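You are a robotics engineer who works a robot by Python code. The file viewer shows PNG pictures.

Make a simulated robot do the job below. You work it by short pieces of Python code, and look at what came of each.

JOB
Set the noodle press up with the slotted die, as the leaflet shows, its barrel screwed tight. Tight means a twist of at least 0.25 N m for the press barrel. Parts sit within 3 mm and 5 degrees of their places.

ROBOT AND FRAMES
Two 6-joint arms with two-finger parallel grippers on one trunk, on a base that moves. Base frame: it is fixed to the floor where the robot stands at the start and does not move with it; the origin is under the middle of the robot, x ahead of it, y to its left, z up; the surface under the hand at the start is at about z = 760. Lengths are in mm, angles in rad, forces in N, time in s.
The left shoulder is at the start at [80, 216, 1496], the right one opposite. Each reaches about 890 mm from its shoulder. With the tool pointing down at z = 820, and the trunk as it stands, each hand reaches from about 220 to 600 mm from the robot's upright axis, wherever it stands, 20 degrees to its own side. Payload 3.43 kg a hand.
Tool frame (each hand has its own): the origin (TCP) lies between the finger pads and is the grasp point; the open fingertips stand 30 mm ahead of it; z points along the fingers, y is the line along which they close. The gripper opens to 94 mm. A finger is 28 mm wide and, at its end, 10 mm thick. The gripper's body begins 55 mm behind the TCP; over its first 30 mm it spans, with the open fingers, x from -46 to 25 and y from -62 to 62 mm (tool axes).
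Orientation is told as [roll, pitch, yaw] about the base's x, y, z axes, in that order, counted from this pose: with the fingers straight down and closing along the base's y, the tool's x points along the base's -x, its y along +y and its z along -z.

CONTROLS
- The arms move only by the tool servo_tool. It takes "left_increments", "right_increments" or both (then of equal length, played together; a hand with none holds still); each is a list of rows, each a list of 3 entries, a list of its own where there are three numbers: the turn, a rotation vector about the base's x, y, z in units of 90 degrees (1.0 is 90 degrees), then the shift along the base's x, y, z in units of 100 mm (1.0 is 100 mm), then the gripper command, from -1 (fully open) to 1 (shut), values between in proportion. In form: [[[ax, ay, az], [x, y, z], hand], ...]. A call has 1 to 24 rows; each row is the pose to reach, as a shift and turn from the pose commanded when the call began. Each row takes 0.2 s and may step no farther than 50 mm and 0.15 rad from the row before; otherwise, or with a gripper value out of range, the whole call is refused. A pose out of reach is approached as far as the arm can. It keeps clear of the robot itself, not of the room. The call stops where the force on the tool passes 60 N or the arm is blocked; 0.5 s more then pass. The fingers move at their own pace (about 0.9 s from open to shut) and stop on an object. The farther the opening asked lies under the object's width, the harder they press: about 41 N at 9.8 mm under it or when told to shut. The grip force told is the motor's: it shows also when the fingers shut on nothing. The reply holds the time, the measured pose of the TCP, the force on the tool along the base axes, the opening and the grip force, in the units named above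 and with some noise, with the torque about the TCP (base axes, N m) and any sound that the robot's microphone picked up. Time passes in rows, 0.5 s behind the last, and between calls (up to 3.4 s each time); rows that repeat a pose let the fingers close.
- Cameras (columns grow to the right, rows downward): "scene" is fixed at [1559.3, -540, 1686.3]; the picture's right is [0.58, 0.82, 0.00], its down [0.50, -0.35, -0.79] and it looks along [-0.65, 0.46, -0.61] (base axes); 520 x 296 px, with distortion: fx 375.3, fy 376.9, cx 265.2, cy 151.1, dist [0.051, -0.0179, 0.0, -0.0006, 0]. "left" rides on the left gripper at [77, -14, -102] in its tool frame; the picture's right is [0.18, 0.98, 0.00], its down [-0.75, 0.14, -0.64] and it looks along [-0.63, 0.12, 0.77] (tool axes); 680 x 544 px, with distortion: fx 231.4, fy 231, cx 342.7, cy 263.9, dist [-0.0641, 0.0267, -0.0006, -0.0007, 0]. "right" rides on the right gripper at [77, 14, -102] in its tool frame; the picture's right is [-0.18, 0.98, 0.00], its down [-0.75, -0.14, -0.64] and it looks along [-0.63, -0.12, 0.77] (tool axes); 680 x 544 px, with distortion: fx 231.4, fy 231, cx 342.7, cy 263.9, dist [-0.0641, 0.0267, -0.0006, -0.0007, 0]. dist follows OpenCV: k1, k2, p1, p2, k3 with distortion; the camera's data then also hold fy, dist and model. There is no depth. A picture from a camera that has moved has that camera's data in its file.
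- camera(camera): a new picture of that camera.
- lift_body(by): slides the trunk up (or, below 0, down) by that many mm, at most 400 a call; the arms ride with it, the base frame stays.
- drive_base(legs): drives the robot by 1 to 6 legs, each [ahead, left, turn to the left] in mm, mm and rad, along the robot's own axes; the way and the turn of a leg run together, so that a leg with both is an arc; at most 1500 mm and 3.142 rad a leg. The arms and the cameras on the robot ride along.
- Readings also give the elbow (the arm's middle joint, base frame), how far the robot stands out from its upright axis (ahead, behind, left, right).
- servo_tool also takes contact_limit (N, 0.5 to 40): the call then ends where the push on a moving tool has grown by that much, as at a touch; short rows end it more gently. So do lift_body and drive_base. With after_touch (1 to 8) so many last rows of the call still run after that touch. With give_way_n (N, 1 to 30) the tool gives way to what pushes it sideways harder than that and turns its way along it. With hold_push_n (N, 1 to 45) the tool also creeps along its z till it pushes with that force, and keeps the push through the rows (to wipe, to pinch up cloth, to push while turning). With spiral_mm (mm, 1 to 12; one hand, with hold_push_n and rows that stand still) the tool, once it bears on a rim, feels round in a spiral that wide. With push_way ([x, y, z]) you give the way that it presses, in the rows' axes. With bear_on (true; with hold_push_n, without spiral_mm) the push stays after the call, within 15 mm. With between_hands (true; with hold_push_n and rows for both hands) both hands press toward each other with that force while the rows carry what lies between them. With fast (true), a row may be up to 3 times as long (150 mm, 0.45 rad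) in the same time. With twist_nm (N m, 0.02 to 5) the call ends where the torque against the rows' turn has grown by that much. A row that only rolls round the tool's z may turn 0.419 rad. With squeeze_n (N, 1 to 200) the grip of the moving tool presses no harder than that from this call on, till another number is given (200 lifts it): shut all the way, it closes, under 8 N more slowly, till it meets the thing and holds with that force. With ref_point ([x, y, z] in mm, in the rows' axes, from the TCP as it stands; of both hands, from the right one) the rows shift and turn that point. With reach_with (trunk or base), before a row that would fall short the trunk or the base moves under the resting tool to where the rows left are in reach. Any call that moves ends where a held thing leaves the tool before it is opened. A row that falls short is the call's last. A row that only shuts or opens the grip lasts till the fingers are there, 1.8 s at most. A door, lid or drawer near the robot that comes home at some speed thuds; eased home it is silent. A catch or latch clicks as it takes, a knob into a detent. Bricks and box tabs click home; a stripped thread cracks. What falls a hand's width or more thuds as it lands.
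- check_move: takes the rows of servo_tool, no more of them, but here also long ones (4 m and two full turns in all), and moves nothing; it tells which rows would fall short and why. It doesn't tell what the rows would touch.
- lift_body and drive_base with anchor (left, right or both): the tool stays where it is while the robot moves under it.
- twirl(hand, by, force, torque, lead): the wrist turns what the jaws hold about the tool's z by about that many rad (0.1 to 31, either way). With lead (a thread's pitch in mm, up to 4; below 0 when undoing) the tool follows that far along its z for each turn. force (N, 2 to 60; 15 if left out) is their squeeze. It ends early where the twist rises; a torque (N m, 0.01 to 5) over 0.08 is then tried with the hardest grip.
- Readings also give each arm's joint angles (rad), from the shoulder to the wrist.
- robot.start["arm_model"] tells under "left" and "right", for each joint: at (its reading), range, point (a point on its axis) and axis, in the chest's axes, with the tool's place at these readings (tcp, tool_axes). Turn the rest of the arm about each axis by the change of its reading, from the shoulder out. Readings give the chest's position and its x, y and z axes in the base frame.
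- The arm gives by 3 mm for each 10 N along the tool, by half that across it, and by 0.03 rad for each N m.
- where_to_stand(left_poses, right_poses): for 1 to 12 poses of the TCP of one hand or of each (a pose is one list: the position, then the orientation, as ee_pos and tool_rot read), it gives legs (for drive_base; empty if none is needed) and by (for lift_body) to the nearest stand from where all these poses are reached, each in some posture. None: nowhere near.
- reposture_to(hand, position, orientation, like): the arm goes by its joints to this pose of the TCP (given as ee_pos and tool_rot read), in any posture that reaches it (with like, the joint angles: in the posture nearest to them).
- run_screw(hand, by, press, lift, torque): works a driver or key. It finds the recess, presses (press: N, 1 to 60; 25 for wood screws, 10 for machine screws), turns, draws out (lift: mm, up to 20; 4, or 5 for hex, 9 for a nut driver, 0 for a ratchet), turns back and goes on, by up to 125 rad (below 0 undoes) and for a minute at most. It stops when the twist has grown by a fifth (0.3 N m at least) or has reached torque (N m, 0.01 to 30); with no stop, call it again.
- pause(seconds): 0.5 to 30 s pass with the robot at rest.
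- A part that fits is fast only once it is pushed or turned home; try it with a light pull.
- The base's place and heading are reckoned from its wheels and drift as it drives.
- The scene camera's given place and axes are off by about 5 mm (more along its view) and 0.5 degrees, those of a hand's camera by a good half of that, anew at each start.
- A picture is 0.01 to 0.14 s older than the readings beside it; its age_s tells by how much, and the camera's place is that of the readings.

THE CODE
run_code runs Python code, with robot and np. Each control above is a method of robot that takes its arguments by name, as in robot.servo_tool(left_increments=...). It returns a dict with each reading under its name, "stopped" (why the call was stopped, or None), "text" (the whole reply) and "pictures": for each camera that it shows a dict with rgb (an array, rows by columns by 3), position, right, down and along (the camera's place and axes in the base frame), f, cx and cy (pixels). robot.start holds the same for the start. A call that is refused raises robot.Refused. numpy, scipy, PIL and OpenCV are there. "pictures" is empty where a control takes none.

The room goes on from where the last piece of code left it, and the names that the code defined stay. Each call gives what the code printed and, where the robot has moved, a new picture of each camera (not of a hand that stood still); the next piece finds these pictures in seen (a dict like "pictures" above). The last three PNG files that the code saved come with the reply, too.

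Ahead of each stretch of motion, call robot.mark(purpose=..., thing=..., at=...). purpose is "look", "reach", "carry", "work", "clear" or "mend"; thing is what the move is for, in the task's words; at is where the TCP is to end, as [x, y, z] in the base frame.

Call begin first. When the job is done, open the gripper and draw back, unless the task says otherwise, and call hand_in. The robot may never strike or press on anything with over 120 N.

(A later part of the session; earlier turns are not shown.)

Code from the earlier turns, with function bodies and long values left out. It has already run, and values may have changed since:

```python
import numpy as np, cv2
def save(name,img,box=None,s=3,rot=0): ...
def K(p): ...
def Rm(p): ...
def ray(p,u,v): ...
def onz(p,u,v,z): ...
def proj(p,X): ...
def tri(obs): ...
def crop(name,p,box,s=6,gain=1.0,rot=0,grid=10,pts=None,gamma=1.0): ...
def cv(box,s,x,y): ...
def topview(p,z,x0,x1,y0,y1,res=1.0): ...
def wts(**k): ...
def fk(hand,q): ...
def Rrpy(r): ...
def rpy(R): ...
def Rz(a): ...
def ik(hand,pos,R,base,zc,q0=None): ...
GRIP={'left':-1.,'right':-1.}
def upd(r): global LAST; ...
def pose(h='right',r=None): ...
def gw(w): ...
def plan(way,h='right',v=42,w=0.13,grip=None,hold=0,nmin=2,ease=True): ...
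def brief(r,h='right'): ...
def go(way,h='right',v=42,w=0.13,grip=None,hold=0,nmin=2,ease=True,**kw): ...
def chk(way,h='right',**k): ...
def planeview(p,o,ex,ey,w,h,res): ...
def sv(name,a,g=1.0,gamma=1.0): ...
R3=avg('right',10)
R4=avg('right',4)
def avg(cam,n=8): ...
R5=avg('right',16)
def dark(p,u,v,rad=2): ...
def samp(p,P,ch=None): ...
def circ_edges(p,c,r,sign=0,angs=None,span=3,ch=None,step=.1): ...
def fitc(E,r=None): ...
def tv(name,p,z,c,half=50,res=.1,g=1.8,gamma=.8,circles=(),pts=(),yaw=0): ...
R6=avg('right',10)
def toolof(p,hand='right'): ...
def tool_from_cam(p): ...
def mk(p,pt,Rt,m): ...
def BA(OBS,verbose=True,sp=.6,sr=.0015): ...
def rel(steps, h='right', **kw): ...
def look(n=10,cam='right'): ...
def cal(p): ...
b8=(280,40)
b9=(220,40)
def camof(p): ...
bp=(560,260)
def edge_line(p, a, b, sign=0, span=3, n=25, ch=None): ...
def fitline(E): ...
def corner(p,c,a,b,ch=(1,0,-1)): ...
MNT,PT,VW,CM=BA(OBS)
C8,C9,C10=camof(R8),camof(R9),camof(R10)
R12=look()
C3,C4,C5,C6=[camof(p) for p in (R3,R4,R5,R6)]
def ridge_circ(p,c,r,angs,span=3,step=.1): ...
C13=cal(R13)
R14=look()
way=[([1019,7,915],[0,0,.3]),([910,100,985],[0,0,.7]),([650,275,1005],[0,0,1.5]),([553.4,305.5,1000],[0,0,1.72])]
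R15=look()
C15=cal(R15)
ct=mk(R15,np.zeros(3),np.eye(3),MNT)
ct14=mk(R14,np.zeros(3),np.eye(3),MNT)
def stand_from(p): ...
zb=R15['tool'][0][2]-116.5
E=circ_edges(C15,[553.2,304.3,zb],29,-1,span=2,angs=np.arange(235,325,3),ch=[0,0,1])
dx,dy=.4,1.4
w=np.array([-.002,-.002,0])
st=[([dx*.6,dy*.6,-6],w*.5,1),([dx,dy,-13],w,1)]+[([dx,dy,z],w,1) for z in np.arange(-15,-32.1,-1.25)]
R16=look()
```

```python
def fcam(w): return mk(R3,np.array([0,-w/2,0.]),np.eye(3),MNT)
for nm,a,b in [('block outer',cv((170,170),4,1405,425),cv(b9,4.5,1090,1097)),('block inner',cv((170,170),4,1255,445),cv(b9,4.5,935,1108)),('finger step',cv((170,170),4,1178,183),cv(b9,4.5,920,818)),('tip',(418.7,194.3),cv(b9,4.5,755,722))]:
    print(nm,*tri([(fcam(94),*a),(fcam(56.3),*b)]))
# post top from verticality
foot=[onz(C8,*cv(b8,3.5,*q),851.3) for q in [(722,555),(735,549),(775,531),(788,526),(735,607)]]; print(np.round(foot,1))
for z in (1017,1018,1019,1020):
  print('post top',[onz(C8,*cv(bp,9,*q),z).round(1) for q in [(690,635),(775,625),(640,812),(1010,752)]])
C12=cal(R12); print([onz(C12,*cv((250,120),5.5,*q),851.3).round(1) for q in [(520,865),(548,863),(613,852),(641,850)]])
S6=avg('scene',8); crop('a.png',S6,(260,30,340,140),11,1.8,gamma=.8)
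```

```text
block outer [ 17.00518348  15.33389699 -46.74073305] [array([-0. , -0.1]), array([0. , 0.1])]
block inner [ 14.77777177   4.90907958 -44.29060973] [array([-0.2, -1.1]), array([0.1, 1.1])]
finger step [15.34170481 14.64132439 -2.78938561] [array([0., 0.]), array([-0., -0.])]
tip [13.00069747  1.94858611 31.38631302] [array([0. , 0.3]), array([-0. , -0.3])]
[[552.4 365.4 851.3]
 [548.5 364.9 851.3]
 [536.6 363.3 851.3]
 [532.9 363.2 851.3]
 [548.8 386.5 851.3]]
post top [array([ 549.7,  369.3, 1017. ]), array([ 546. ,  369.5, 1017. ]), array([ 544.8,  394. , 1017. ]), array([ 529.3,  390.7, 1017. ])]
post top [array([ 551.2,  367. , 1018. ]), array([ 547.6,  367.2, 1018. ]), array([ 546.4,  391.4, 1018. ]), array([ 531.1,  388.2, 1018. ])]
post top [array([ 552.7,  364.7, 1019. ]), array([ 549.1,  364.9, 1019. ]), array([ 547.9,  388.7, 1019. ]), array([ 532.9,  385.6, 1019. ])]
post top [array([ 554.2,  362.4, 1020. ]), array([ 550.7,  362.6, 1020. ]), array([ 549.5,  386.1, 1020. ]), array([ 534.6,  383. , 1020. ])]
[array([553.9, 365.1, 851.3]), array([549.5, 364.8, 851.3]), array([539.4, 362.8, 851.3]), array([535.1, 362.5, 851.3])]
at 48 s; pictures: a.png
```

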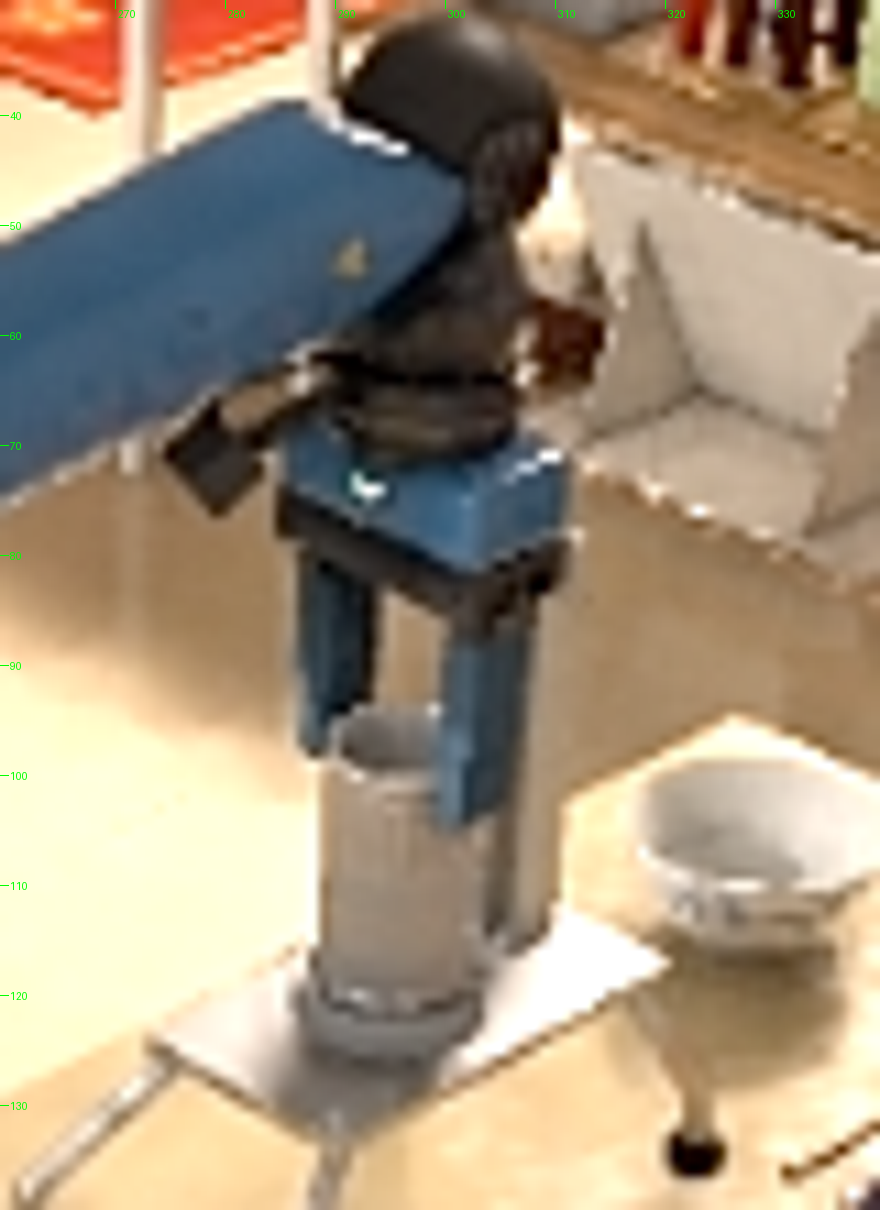

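```python
robot.mark(purpose='work',thing='press barrel',at=[554,306.5,972])
r=upd(robot.twirl(hand='right',by=22,force=20,torque=0.45,lead=1.5)); print(r['text'])
GRIP['right']=gw(r['right_width'])
R17=look(); print(R17['tool'][0],rpy(R17['tool'][1]))
S7=avg('scene',8); crop('b.png',S7,(260,30,340,170),8,1.8,gamma=.8)
crop('a.png',R17,(230,80,470,330),5,1.8,gamma=.8)
```

```text
t: 107.1
left_ee_pos: [-40.8, 354.0, 1032.4]
left_tool_rot: [0.001, 0.0, 1.453]
left_contact_force: [-0.5, -0.7, 0.0]
left_mean force: [0.29, -0.14, 0.16]
left_ft_torque: [-0.01, 0.02, 0.01]
left_width: 94.2
left_grip_force: 0.0
left_joint angles: [0.394, 0.339, 0.0, 1.667, 0.0, -2.005, -0.394]
left_elbow: [44.5, 60.6, 1139.9]
right_ee_pos: [554.0, 306.6, 972.8]
right_tool_rot: [-0.006, 0.001, -1.083]
right_contact_force: [0.1, -0.1, -0.7]
right_mean force: [-0.16, -0.01, -0.41]
right_ft_torque: [0.01, 0.0, 0.0]
right_width: 72.9
right_grip_force: 0.1
right_joint angles: [-0.021, 0.269, 0.0, 1.569, 0.007, -1.841, 2.557]
right_elbow: [524.5, -7.0, 1127.6]
trunk travel left (down, up): [-800.0, 40.0]
robot x, y, heading: [294.8, -194.6, 1.451]
stands out: [626.0, 336.0, 454.0, 352.0]
chest position: [290.1, -192.7, 1469.5]
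chest axes: [[0.1179, 0.993, -0.0002], [-0.993, 0.1179, -0.0001], [0.0, 0.0002, 1.0]]
fingers rolled: 18.5
strokes: 7
[554.36859047 307.01719982 972.39147223] [-0.00674996  0.00131437 -1.0819078 ]
at 107 s; pictures: scene, right, b.png, a.png
```

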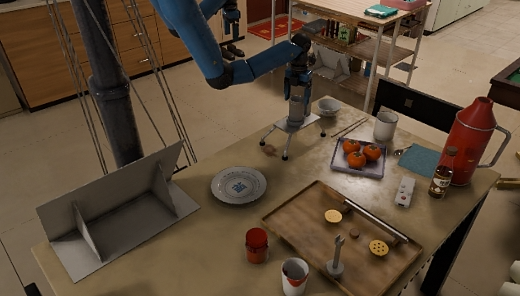

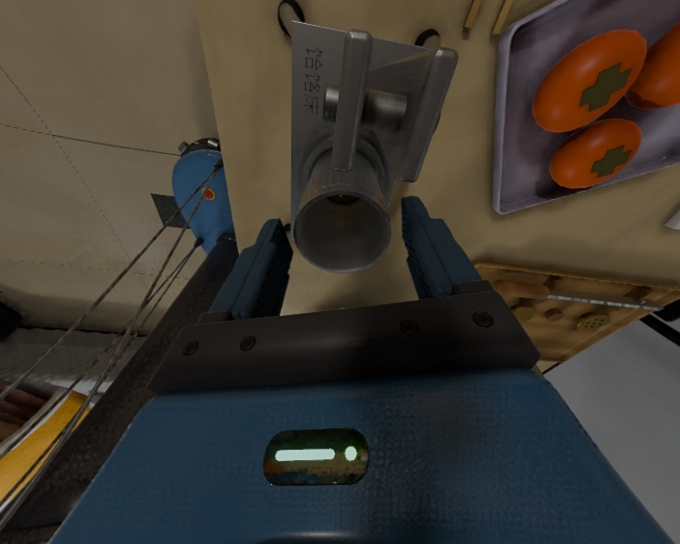

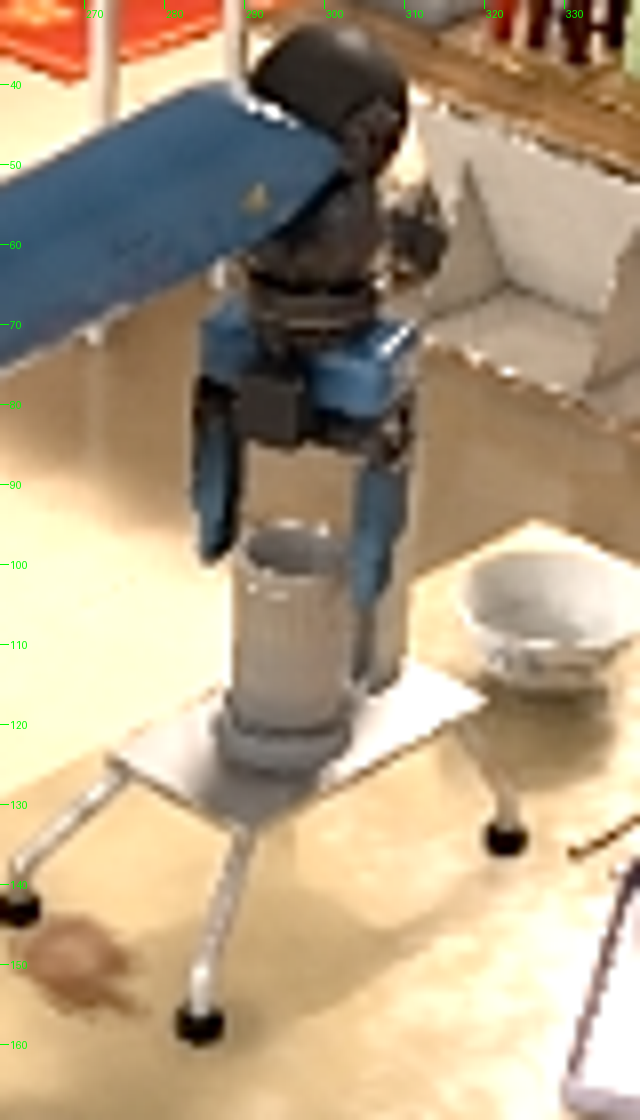

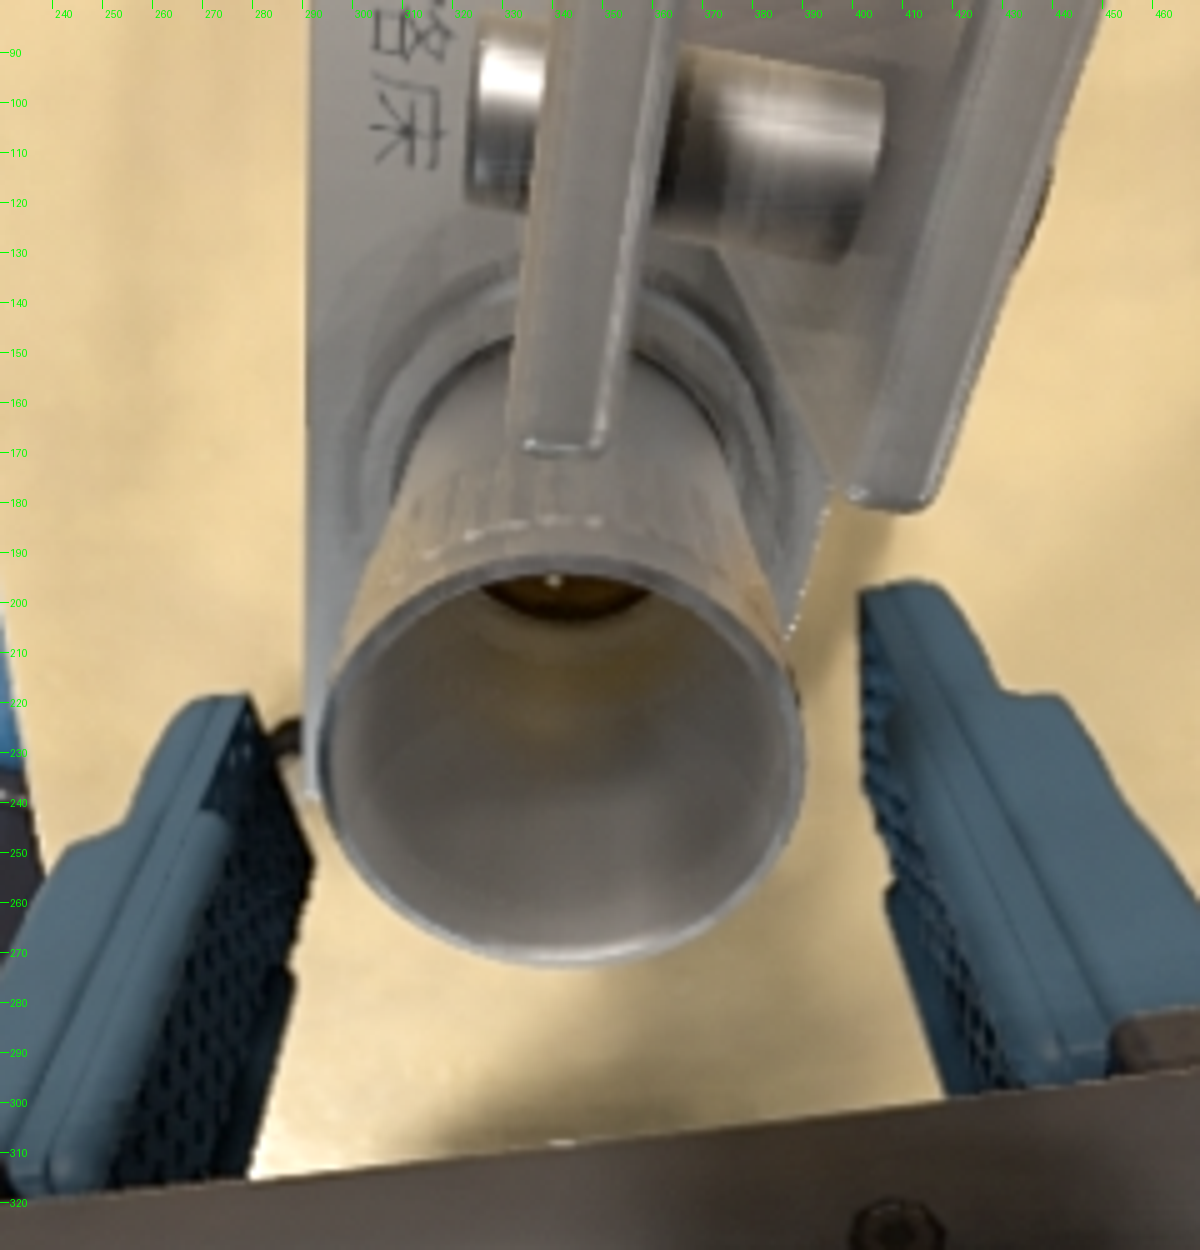

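```python
print(r['stopped'],[k for k in r if not k.startswith(('left','right'))])
def rim(p,c0,zs):
    C=cal(p)
    for z in zs:
        c=[c0[0],c0[1],z]
        for it in range(3):
            E=ridge_circ(C,c,28,np.arange(0,360,5),span=2.5); x,e=fitc(E); c=[x[0],x[1],z]
        print(z,x.round(2),round(e,2))
rim(R16,(554,306.5),(961,963,965)); rim(R17,(554,306.5),(955,957,959))
crop('a.png',R17,(270,0,490,200),6,1.8,gamma=.8)
C17=cal(R17)
tv('b.png',C17,1019,[543,376],25,.05,g=1.7,yaw=.164)
```

```text
None ['stopped', 'text', 't', 'trunk travel left (down, up)', 'robot x, y, heading', 'stands out', 'chest position', 'chest axes', 'fingers rolled', 'strokes', 'pictures']
961 [553.63 307.74  28.27] 0.29
963 [554.82 307.37  28.06] 0.55
965 [554.8  306.05  27.61] 0.52
955 [552.92 307.53  29.42] 0.23
957 [552.62 308.8   29.03] 0.38
959 [552.87 309.92  28.92] 0.31
at 107 s; pictures: a.png, b.png
```

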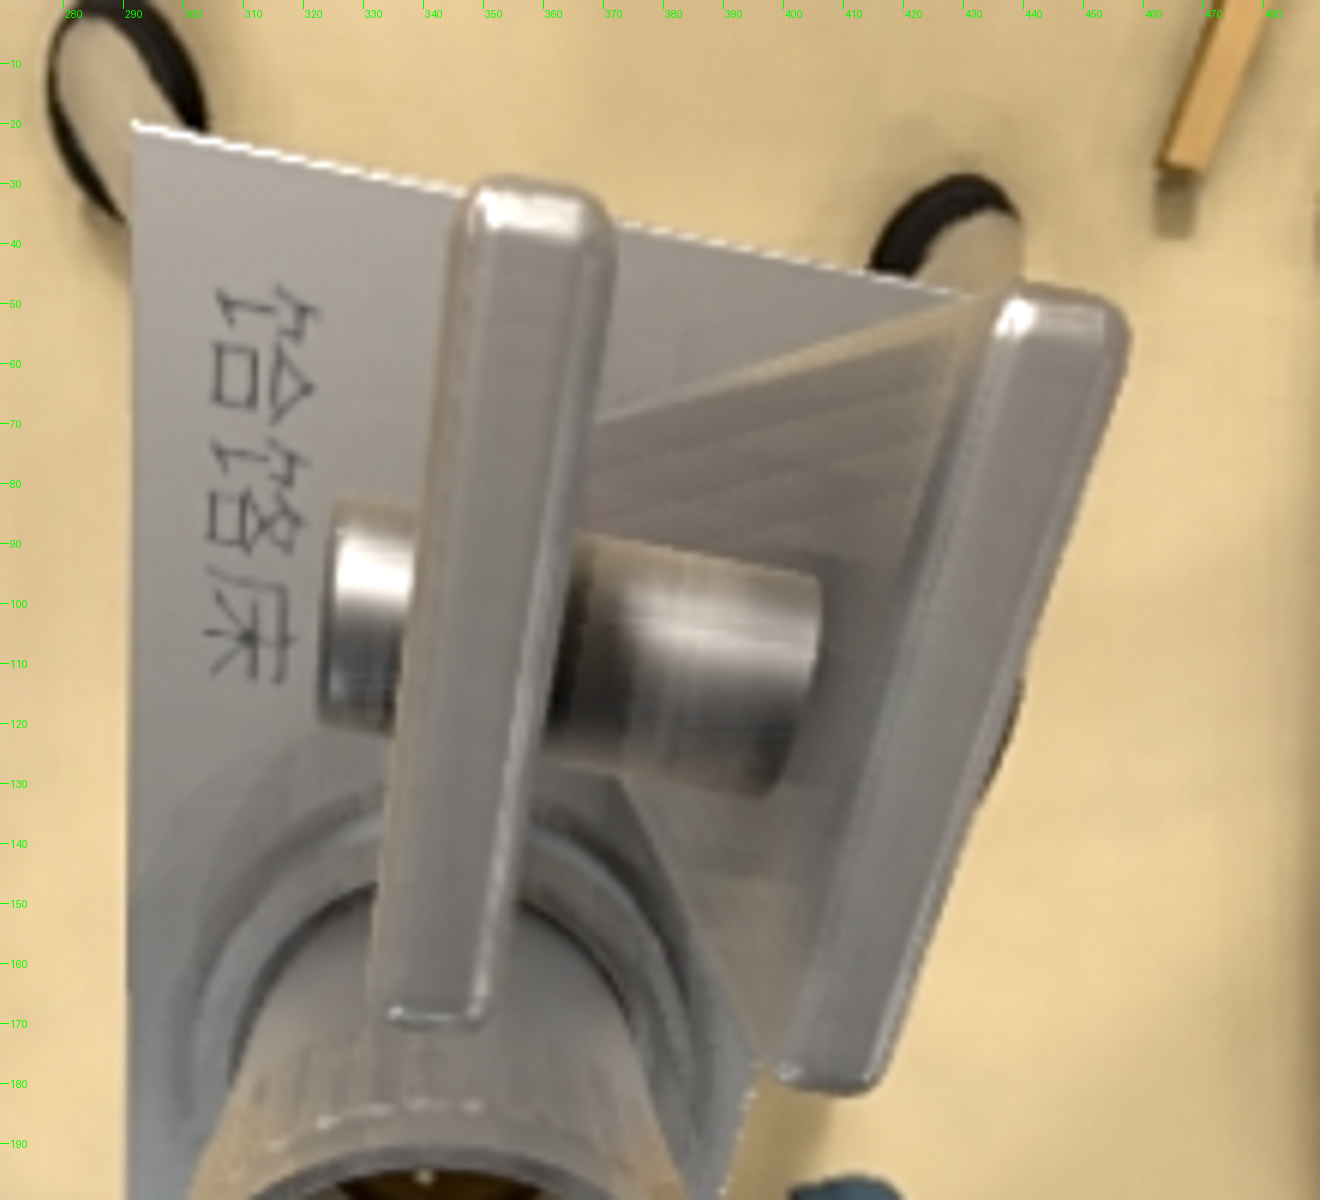

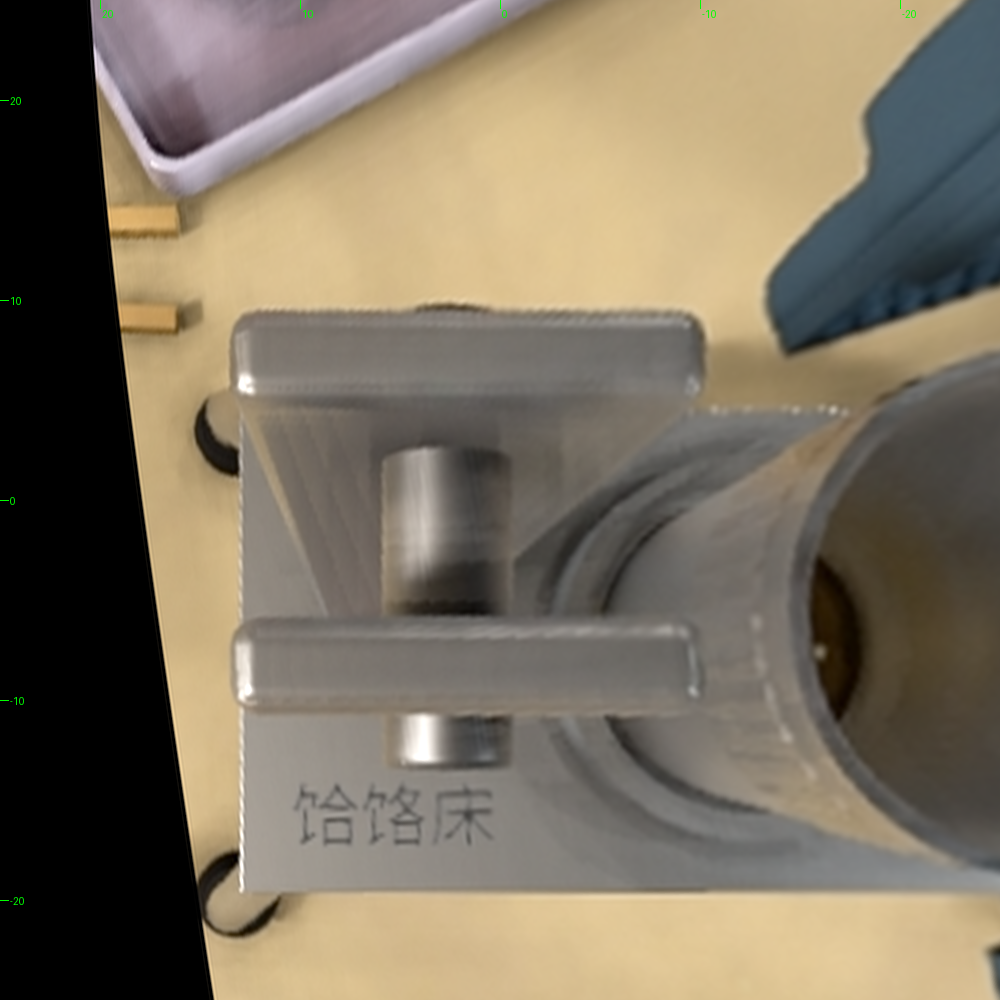

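```python
robot.mark(purpose='work',thing='press barrel',at=[554,306.5,971])
r=upd(robot.twirl(hand='right',by=9,force=20,torque=0.45,lead=1.5)); print(r['stopped']); print('\n'.join(l for l in r['text'].split('\n') if not l.startswith('left')))
GRIP['right']=gw(r['right_width'])
R18=look(); print(R18['tool'][0],rpy(R18['tool'][1]))
S8=avg('scene',8); crop('b.png',S8,(250,30,340,170),8,1.8,gamma=.8)
crop('a.png',R18,(230,80,470,330),5,1.8,gamma=.8)
```

```text
the twist at the wrist rose to the torque asked for
t: 126.5
right_ee_pos: [554.2, 305.4, 972.5]
right_tool_rot: [0.003, -0.002, 1.561]
right_contact_force: [0.2, 0.6, -0.3]
right_mean force: [0.2, -0.05, 0.01]
right_ft_torque: [-0.03, 0.0, 0.0]
right_width: 72.1
right_grip_force: 0.1
right_joint angles: [-0.026, 0.265, 0.0, 1.571, 0.002, -1.834, -0.082]
right_elbow: [524.0, -10.1, 1126.7]
trunk travel left (down, up): [-800.0, 40.0]
robot x, y, heading: [294.7, -194.6, 1.451]
stands out: [575.0, 336.0, 454.0, 352.0]
chest position: [290.1, -192.7, 1469.5]
chest axes: [[0.1179, 0.993, -0.0002], [-0.993, 0.1179, -0.0001], [-0.0001, 0.0002, 1.0]]
fingers rolled: 0.367
strokes: 2
stopped: the twist at the wrist rose to the torque asked for
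[553.78281095 306.3323518  971.88577177] [ 0.00183671 -0.00345981  1.5611681 ]
at 127 s; pictures: scene, right, b.png, a.png
```

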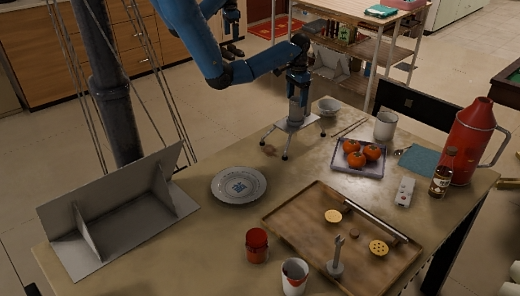

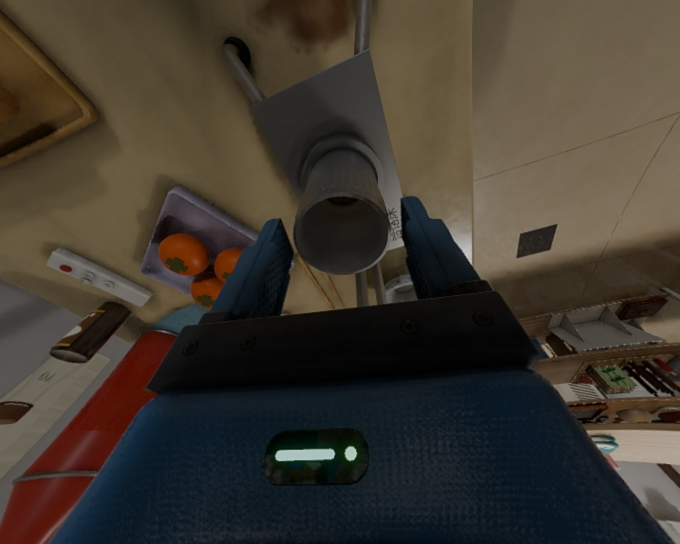

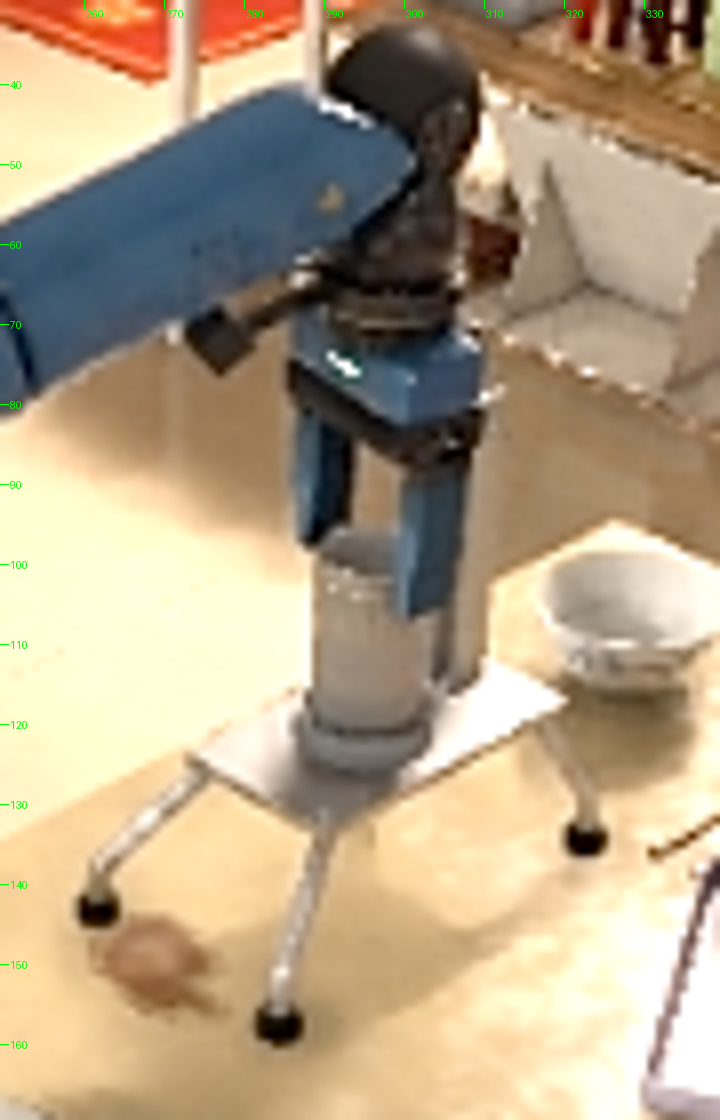

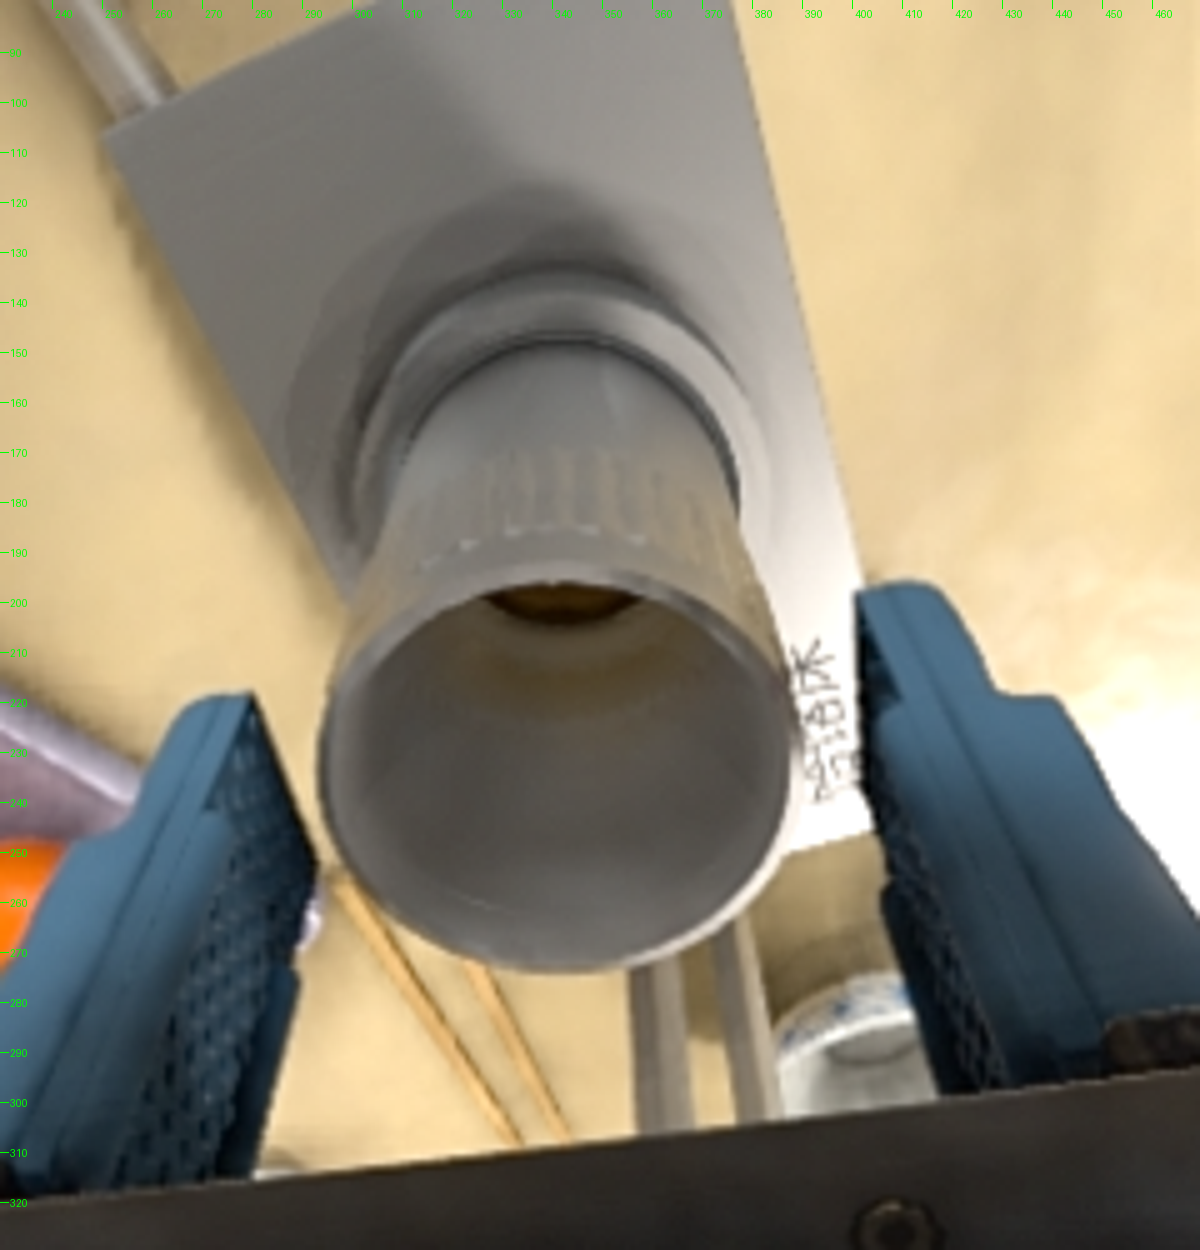

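```python
A3,C3_=stand_from(R18); print(A3.round(1),C3_.round(1),((A3+C3_)/2).round(2),np.arctan2(*(A3-C3_)[1::-1])+np.pi/2)
rim(R18,(554,306.5),(955,957,959))
crop('a.png',R4,(220,155,290,230),14,2.0,gamma=.8,grid=5)
crop('b.png',R6,(0,240,230,544),4,2.4,gamma=.8,grid=20)
crop('c.png',R5,(110,295,190,365),14,2.2,gamma=.8,grid=5)
```

```text
[616.2 234.5 851.3] [517.4 218.3 851.3] [566.8  226.38 851.3 ] 1.7336739140099655
955 [552.54 306.3   28.52] 0.35
957 [555.31 306.23  28.74] 0.38
959 [555.27 305.    28.16] 0.42
at 127 s; pictures: a.png, b.png, c.png
```

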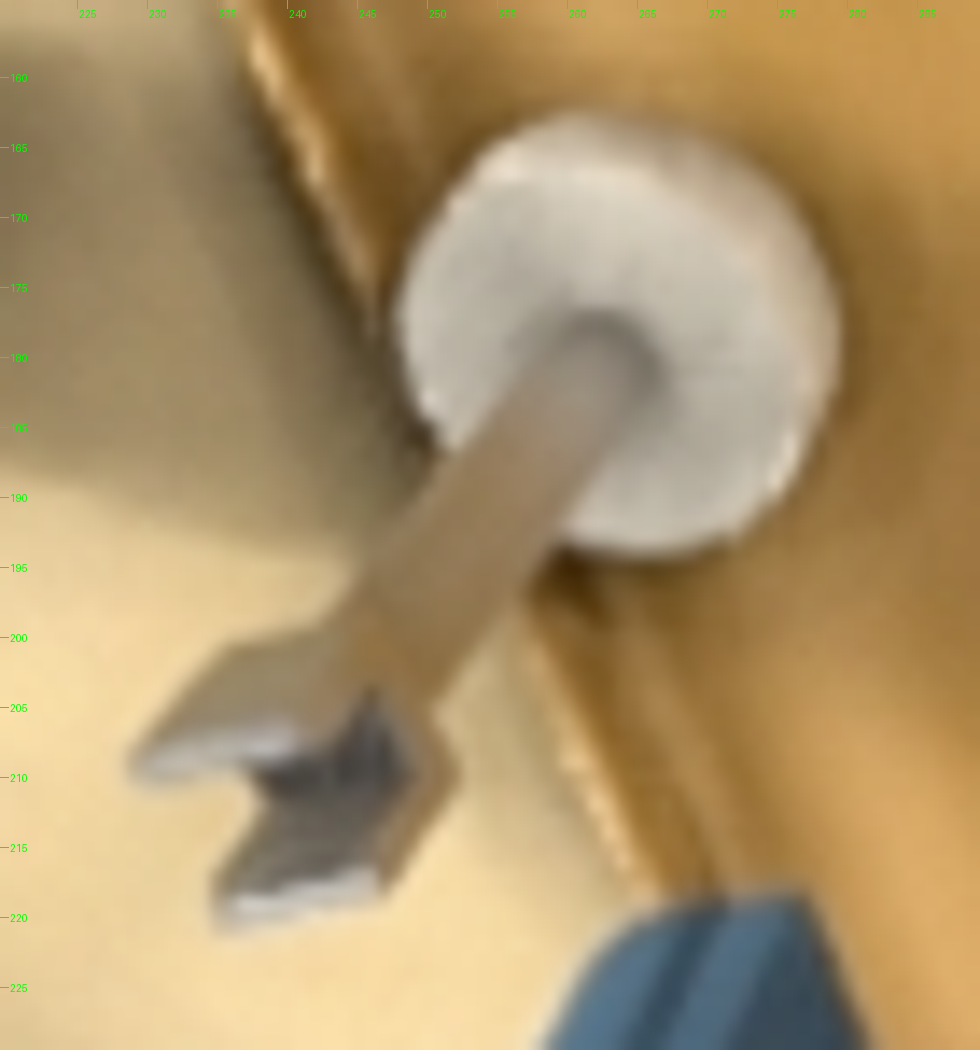

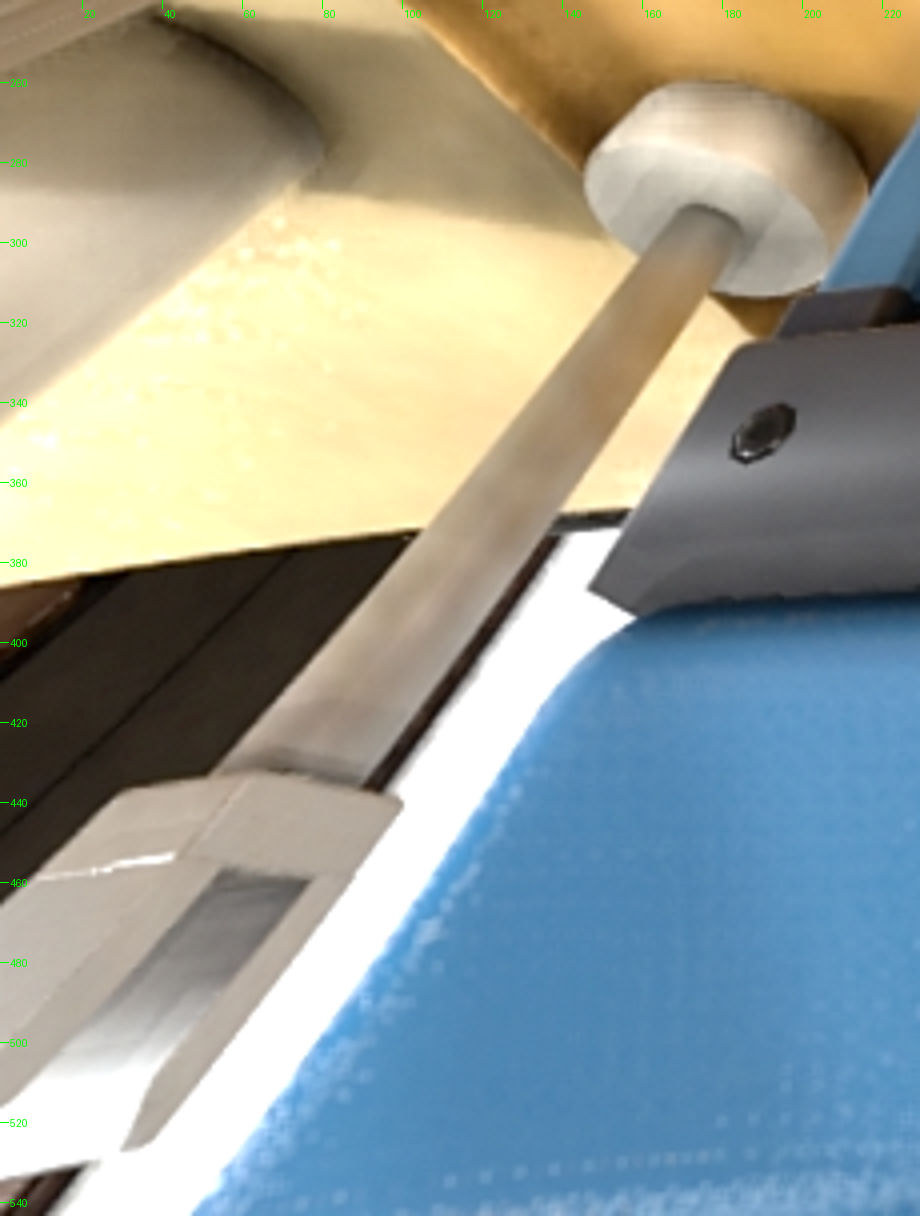

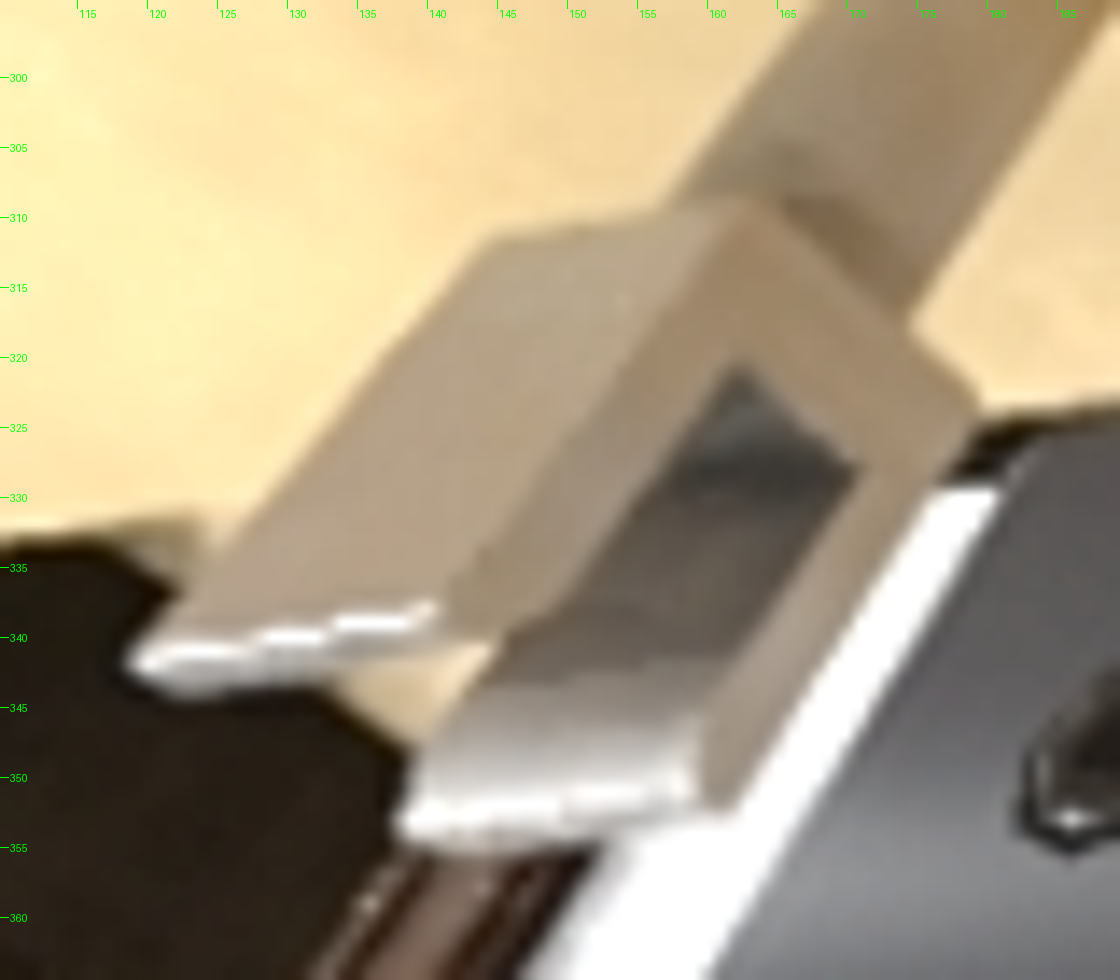

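```python
f4=lambda x,y:(C4,*cv((220,155),14,x,y)); f5=lambda x,y:(C5,*cv((110,295),14,x,y)); f6=lambda x,y:(C6,*cv((0,240),4,x,y))
FK={}
for nm,o in [('near top -y',[f4(125,768),f5(128,660)]),('near top +y',[f4(297,738),f5(438,605)]),('far top -y',[f4(220,928),f5(400,842)]),('far top +y',[f4(385,895),f5(732,810),f6(150,1145)]),
 ('bot near -y',[f4(228,647),f5(488,235),f6(125,790)]),('bot near +y',[f5(745,197),f6(255,770)]),('bot far +y',[f4(462,770),f5(985,405),f6(404,802)]),('floor near',[f4(372,688),f5(738,362),f6(226,868)]),('floor far',[f4(418,765),f5(862,468),f6(310,880)])]:
    X,e=tri(o); FK[nm]=X; print(nm,X.round(1),e)
C14=cal(R14)
for z in (778,782,786):
    out=[]
    for C in (C4,C5,C6,C13):
        c=onz(C5,*cv((100,190),7,802,385),z)
        for it in range(3):
            E=circ_edges(C,c,24.5,-1,span=3,angs=np.arange(0,360,5),ch=[-.5,0,1]); 
            cd=C['position'][:2]-np.array(c[:2]); k=((E[:,:2]-c[:2])@cd<0); x,e=fitc(E[k]) ; 
            if np.linalg.norm(x[:2]-c[:2])<6: c=[x[0],x[1],z]
        out.append(x.round(1).tolist())
    print(z,out)
tv('a.png',C5,782,[1140,8],40,.1,g=1.8); tv('b.png',C13,782,[1140,8],40,.1,g=1.8)
```

```text
near top -y [1128.2   -3.6  909.8] [array([-0.2, -0.1]), array([0.4, 0.1])]
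near top +y [1126.2   12.8  908.6] [array([-0.5, -0.4]), array([1.2, 0.5])]
far top -y [ 1.1449e+03 -2.0000e-01  9.1030e+02] [array([-0.4, -0.3]), array([0.9, 0.3])]
far top +y [1143.5   16.7  908.8] [array([0. , 0.2]), array([ 0.1, -0.5]), array([-0.9,  1.1])]
bot near -y [1128.5   -3.8  883.3] [array([-0.3,  0. ]), array([ 0.8, -0.7]), array([-0.8,  1.3])]
bot near +y [1127.6   10.1  882.4] [array([-0.1, -0. ]), array([0.2, 0. ])]
bot far +y [1143.2   16.6  883.7] [array([-0. ,  0.3]), array([ 0.2, -1.1]), array([-0.5,  1.4])]
floor near [1130.4   13.4  890.7] [array([0. , 0.2]), array([ 0.1, -0.5]), array([-0.7,  0.7])]
floor far [1138.8   15.9  891.2] [array([0.1, 0.3]), array([ 0. , -0.8]), array([-0.9,  1.1])]
778 [[1138.5, 3.8, 25.5], [1141.2, 1.4, 26.1], [1143.9, -1.8, 25.8], [1143.5, 5.3, 25.5]]
782 [[1137.1, 5.2, 25.3], [1138.5, 4.2, 25.6], [1139.9, 2.3, 25.0], [1139.6, 5.7, 25.9]]
786 [[1135.7, 6.7, 25.0], [1135.9, 7.0, 25.0], [1136.3, 6.1, 23.8], [1136.4, 5.6, 25.4]]
at 127 s; pictures: a.png, b.png
```

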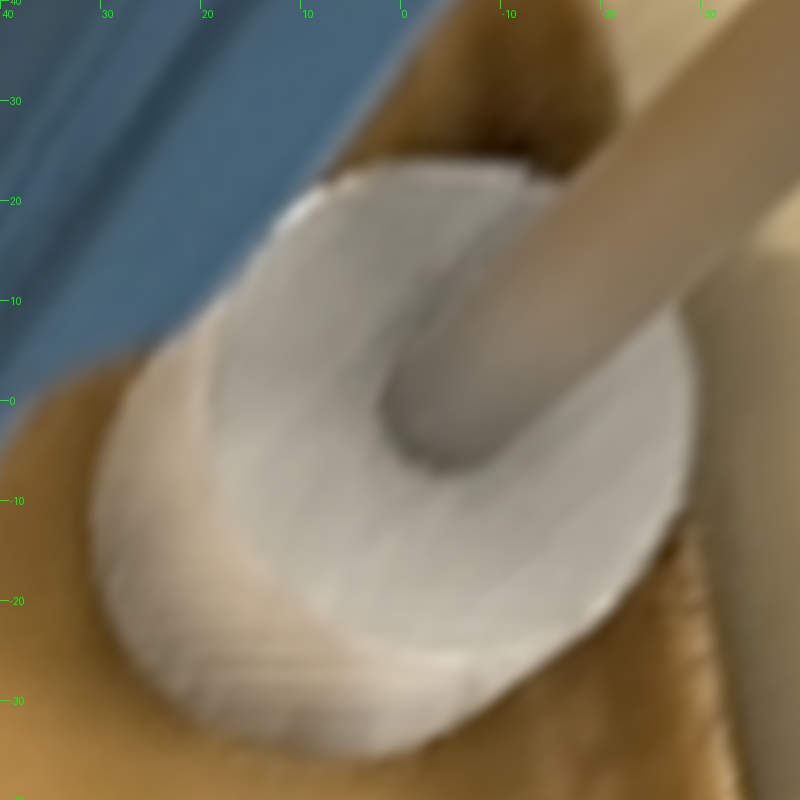

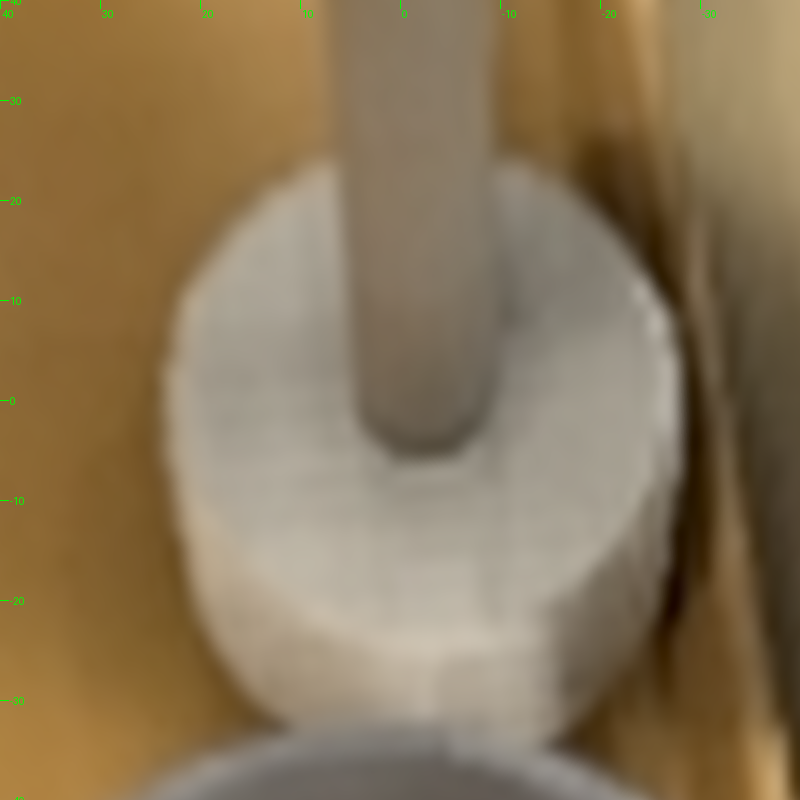

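```python
RP=Rrpy([0,-.22,1.718]); base=(290.1,-192.7,1.4526)
for nm,p,zc in [('above',[1136,6,1090],1469),('grip',[1136,6,908],1287),('mid',[800,270,1120],1505),('mid2',[640,320,1115],1505),('top',[553.6,306.4,1113],1505),('seat',[553.6,306.4,1000],1505)]:
    q,e,pts=ik('right',p,RP,base,zc); print(nm,q.round(2),round(e,1),'el',pts[3].round(0))
way=[([555,303,1003],[0,-.02,1.58]),([740,240,1030],[0,-.15,1.68]),([1000,90,1075],RP),([1134,6,1090],RP)]
chk(way)
robot.mark(purpose='reach',thing='plunger',at=[1136,6,908])
rows=plan(way,grip=gw(44))
for i in range(3): rows[i][2]=GRIP['right']
c=robot.check_move(right_increments=rows); assert 'every row' in c['text']
r=upd(robot.servo_tool(right_increments=rows)); GRIP['right']=rows[-1][2]; brief(r)
assert r['stopped'] is None
R19=look(4)
r=upd(robot.lift_body(by=-125)); brief(r)
R20=look(); print(R20['tool'][0],rpy(R20['tool'][1]))
crop('a.png',R20,(260,90,440,300),6,1.9,gamma=.8)
crop('b.png',R19,(260,40,440,250),6,1.9,gamma=.8)
```

```text
above [ 1.29  0.96  0.    0.73  0.22 -1.68 -1.53] 0.0 el [ 827.  -89. 1290.]
grip [ 1.29  0.96  0.    0.73  0.22 -1.68 -1.53] 0.0 el [ 827.  -89. 1108.]
mid [ 0.56  0.41  0.    1.71  0.17 -1.96 -0.74] 0.0 el [ 6.250e+02 -1.000e+00  1.187e+03]
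mid2 [ 0.19  0.32  0.    1.83  0.1  -1.95 -0.41] 0.0 el [ 559.    3. 1173.]
top [-0.    0.24  0.    1.94  0.06 -1.97 -0.23] 0.0 el [ 528.  -18. 1162.]
seat [-0.    0.14  0.    1.7   0.06 -1.63 -0.25] 0.0 el [ 524.  -52. 1152.]
20 every row is in reach
t 131.5 stop None pos [1134.5, 7.8, 1089.0] rot [-0.004, -0.224, 1.721] F [-0.7, -0.6, -0.2] T [-0.01, 0.01, 0.0] w 43.6 0.0 q [1.292, 0.946, 0.0, 0.75, 0.223, -1.686, -1.532] el [824.9, -87.7, 1285.5] chest [290.4, -192.8, 1469.5]
["right joints allow a turn about the tool's z of: [4.538, -1.396]"]
t 133.6 stop None pos [1133.5, 6.6, 965.6] rot [-0.004, -0.224, 1.721] F [0.6, -0.1, -0.3] T [0.02, -0.01, -0.01] w 43.6 0.1 q [1.292, 0.942, 0.0, 0.757, 0.223, -1.689, -1.532] el [822.4, -87.2, 1159.6] chest [289.0, -194.2, 1343.8]
[1132.94036417    7.03909023  965.22277664] [-0.0041962  -0.22393556  1.72177306]
at 134 s; pictures: scene, right, left, a.png, b.png
```

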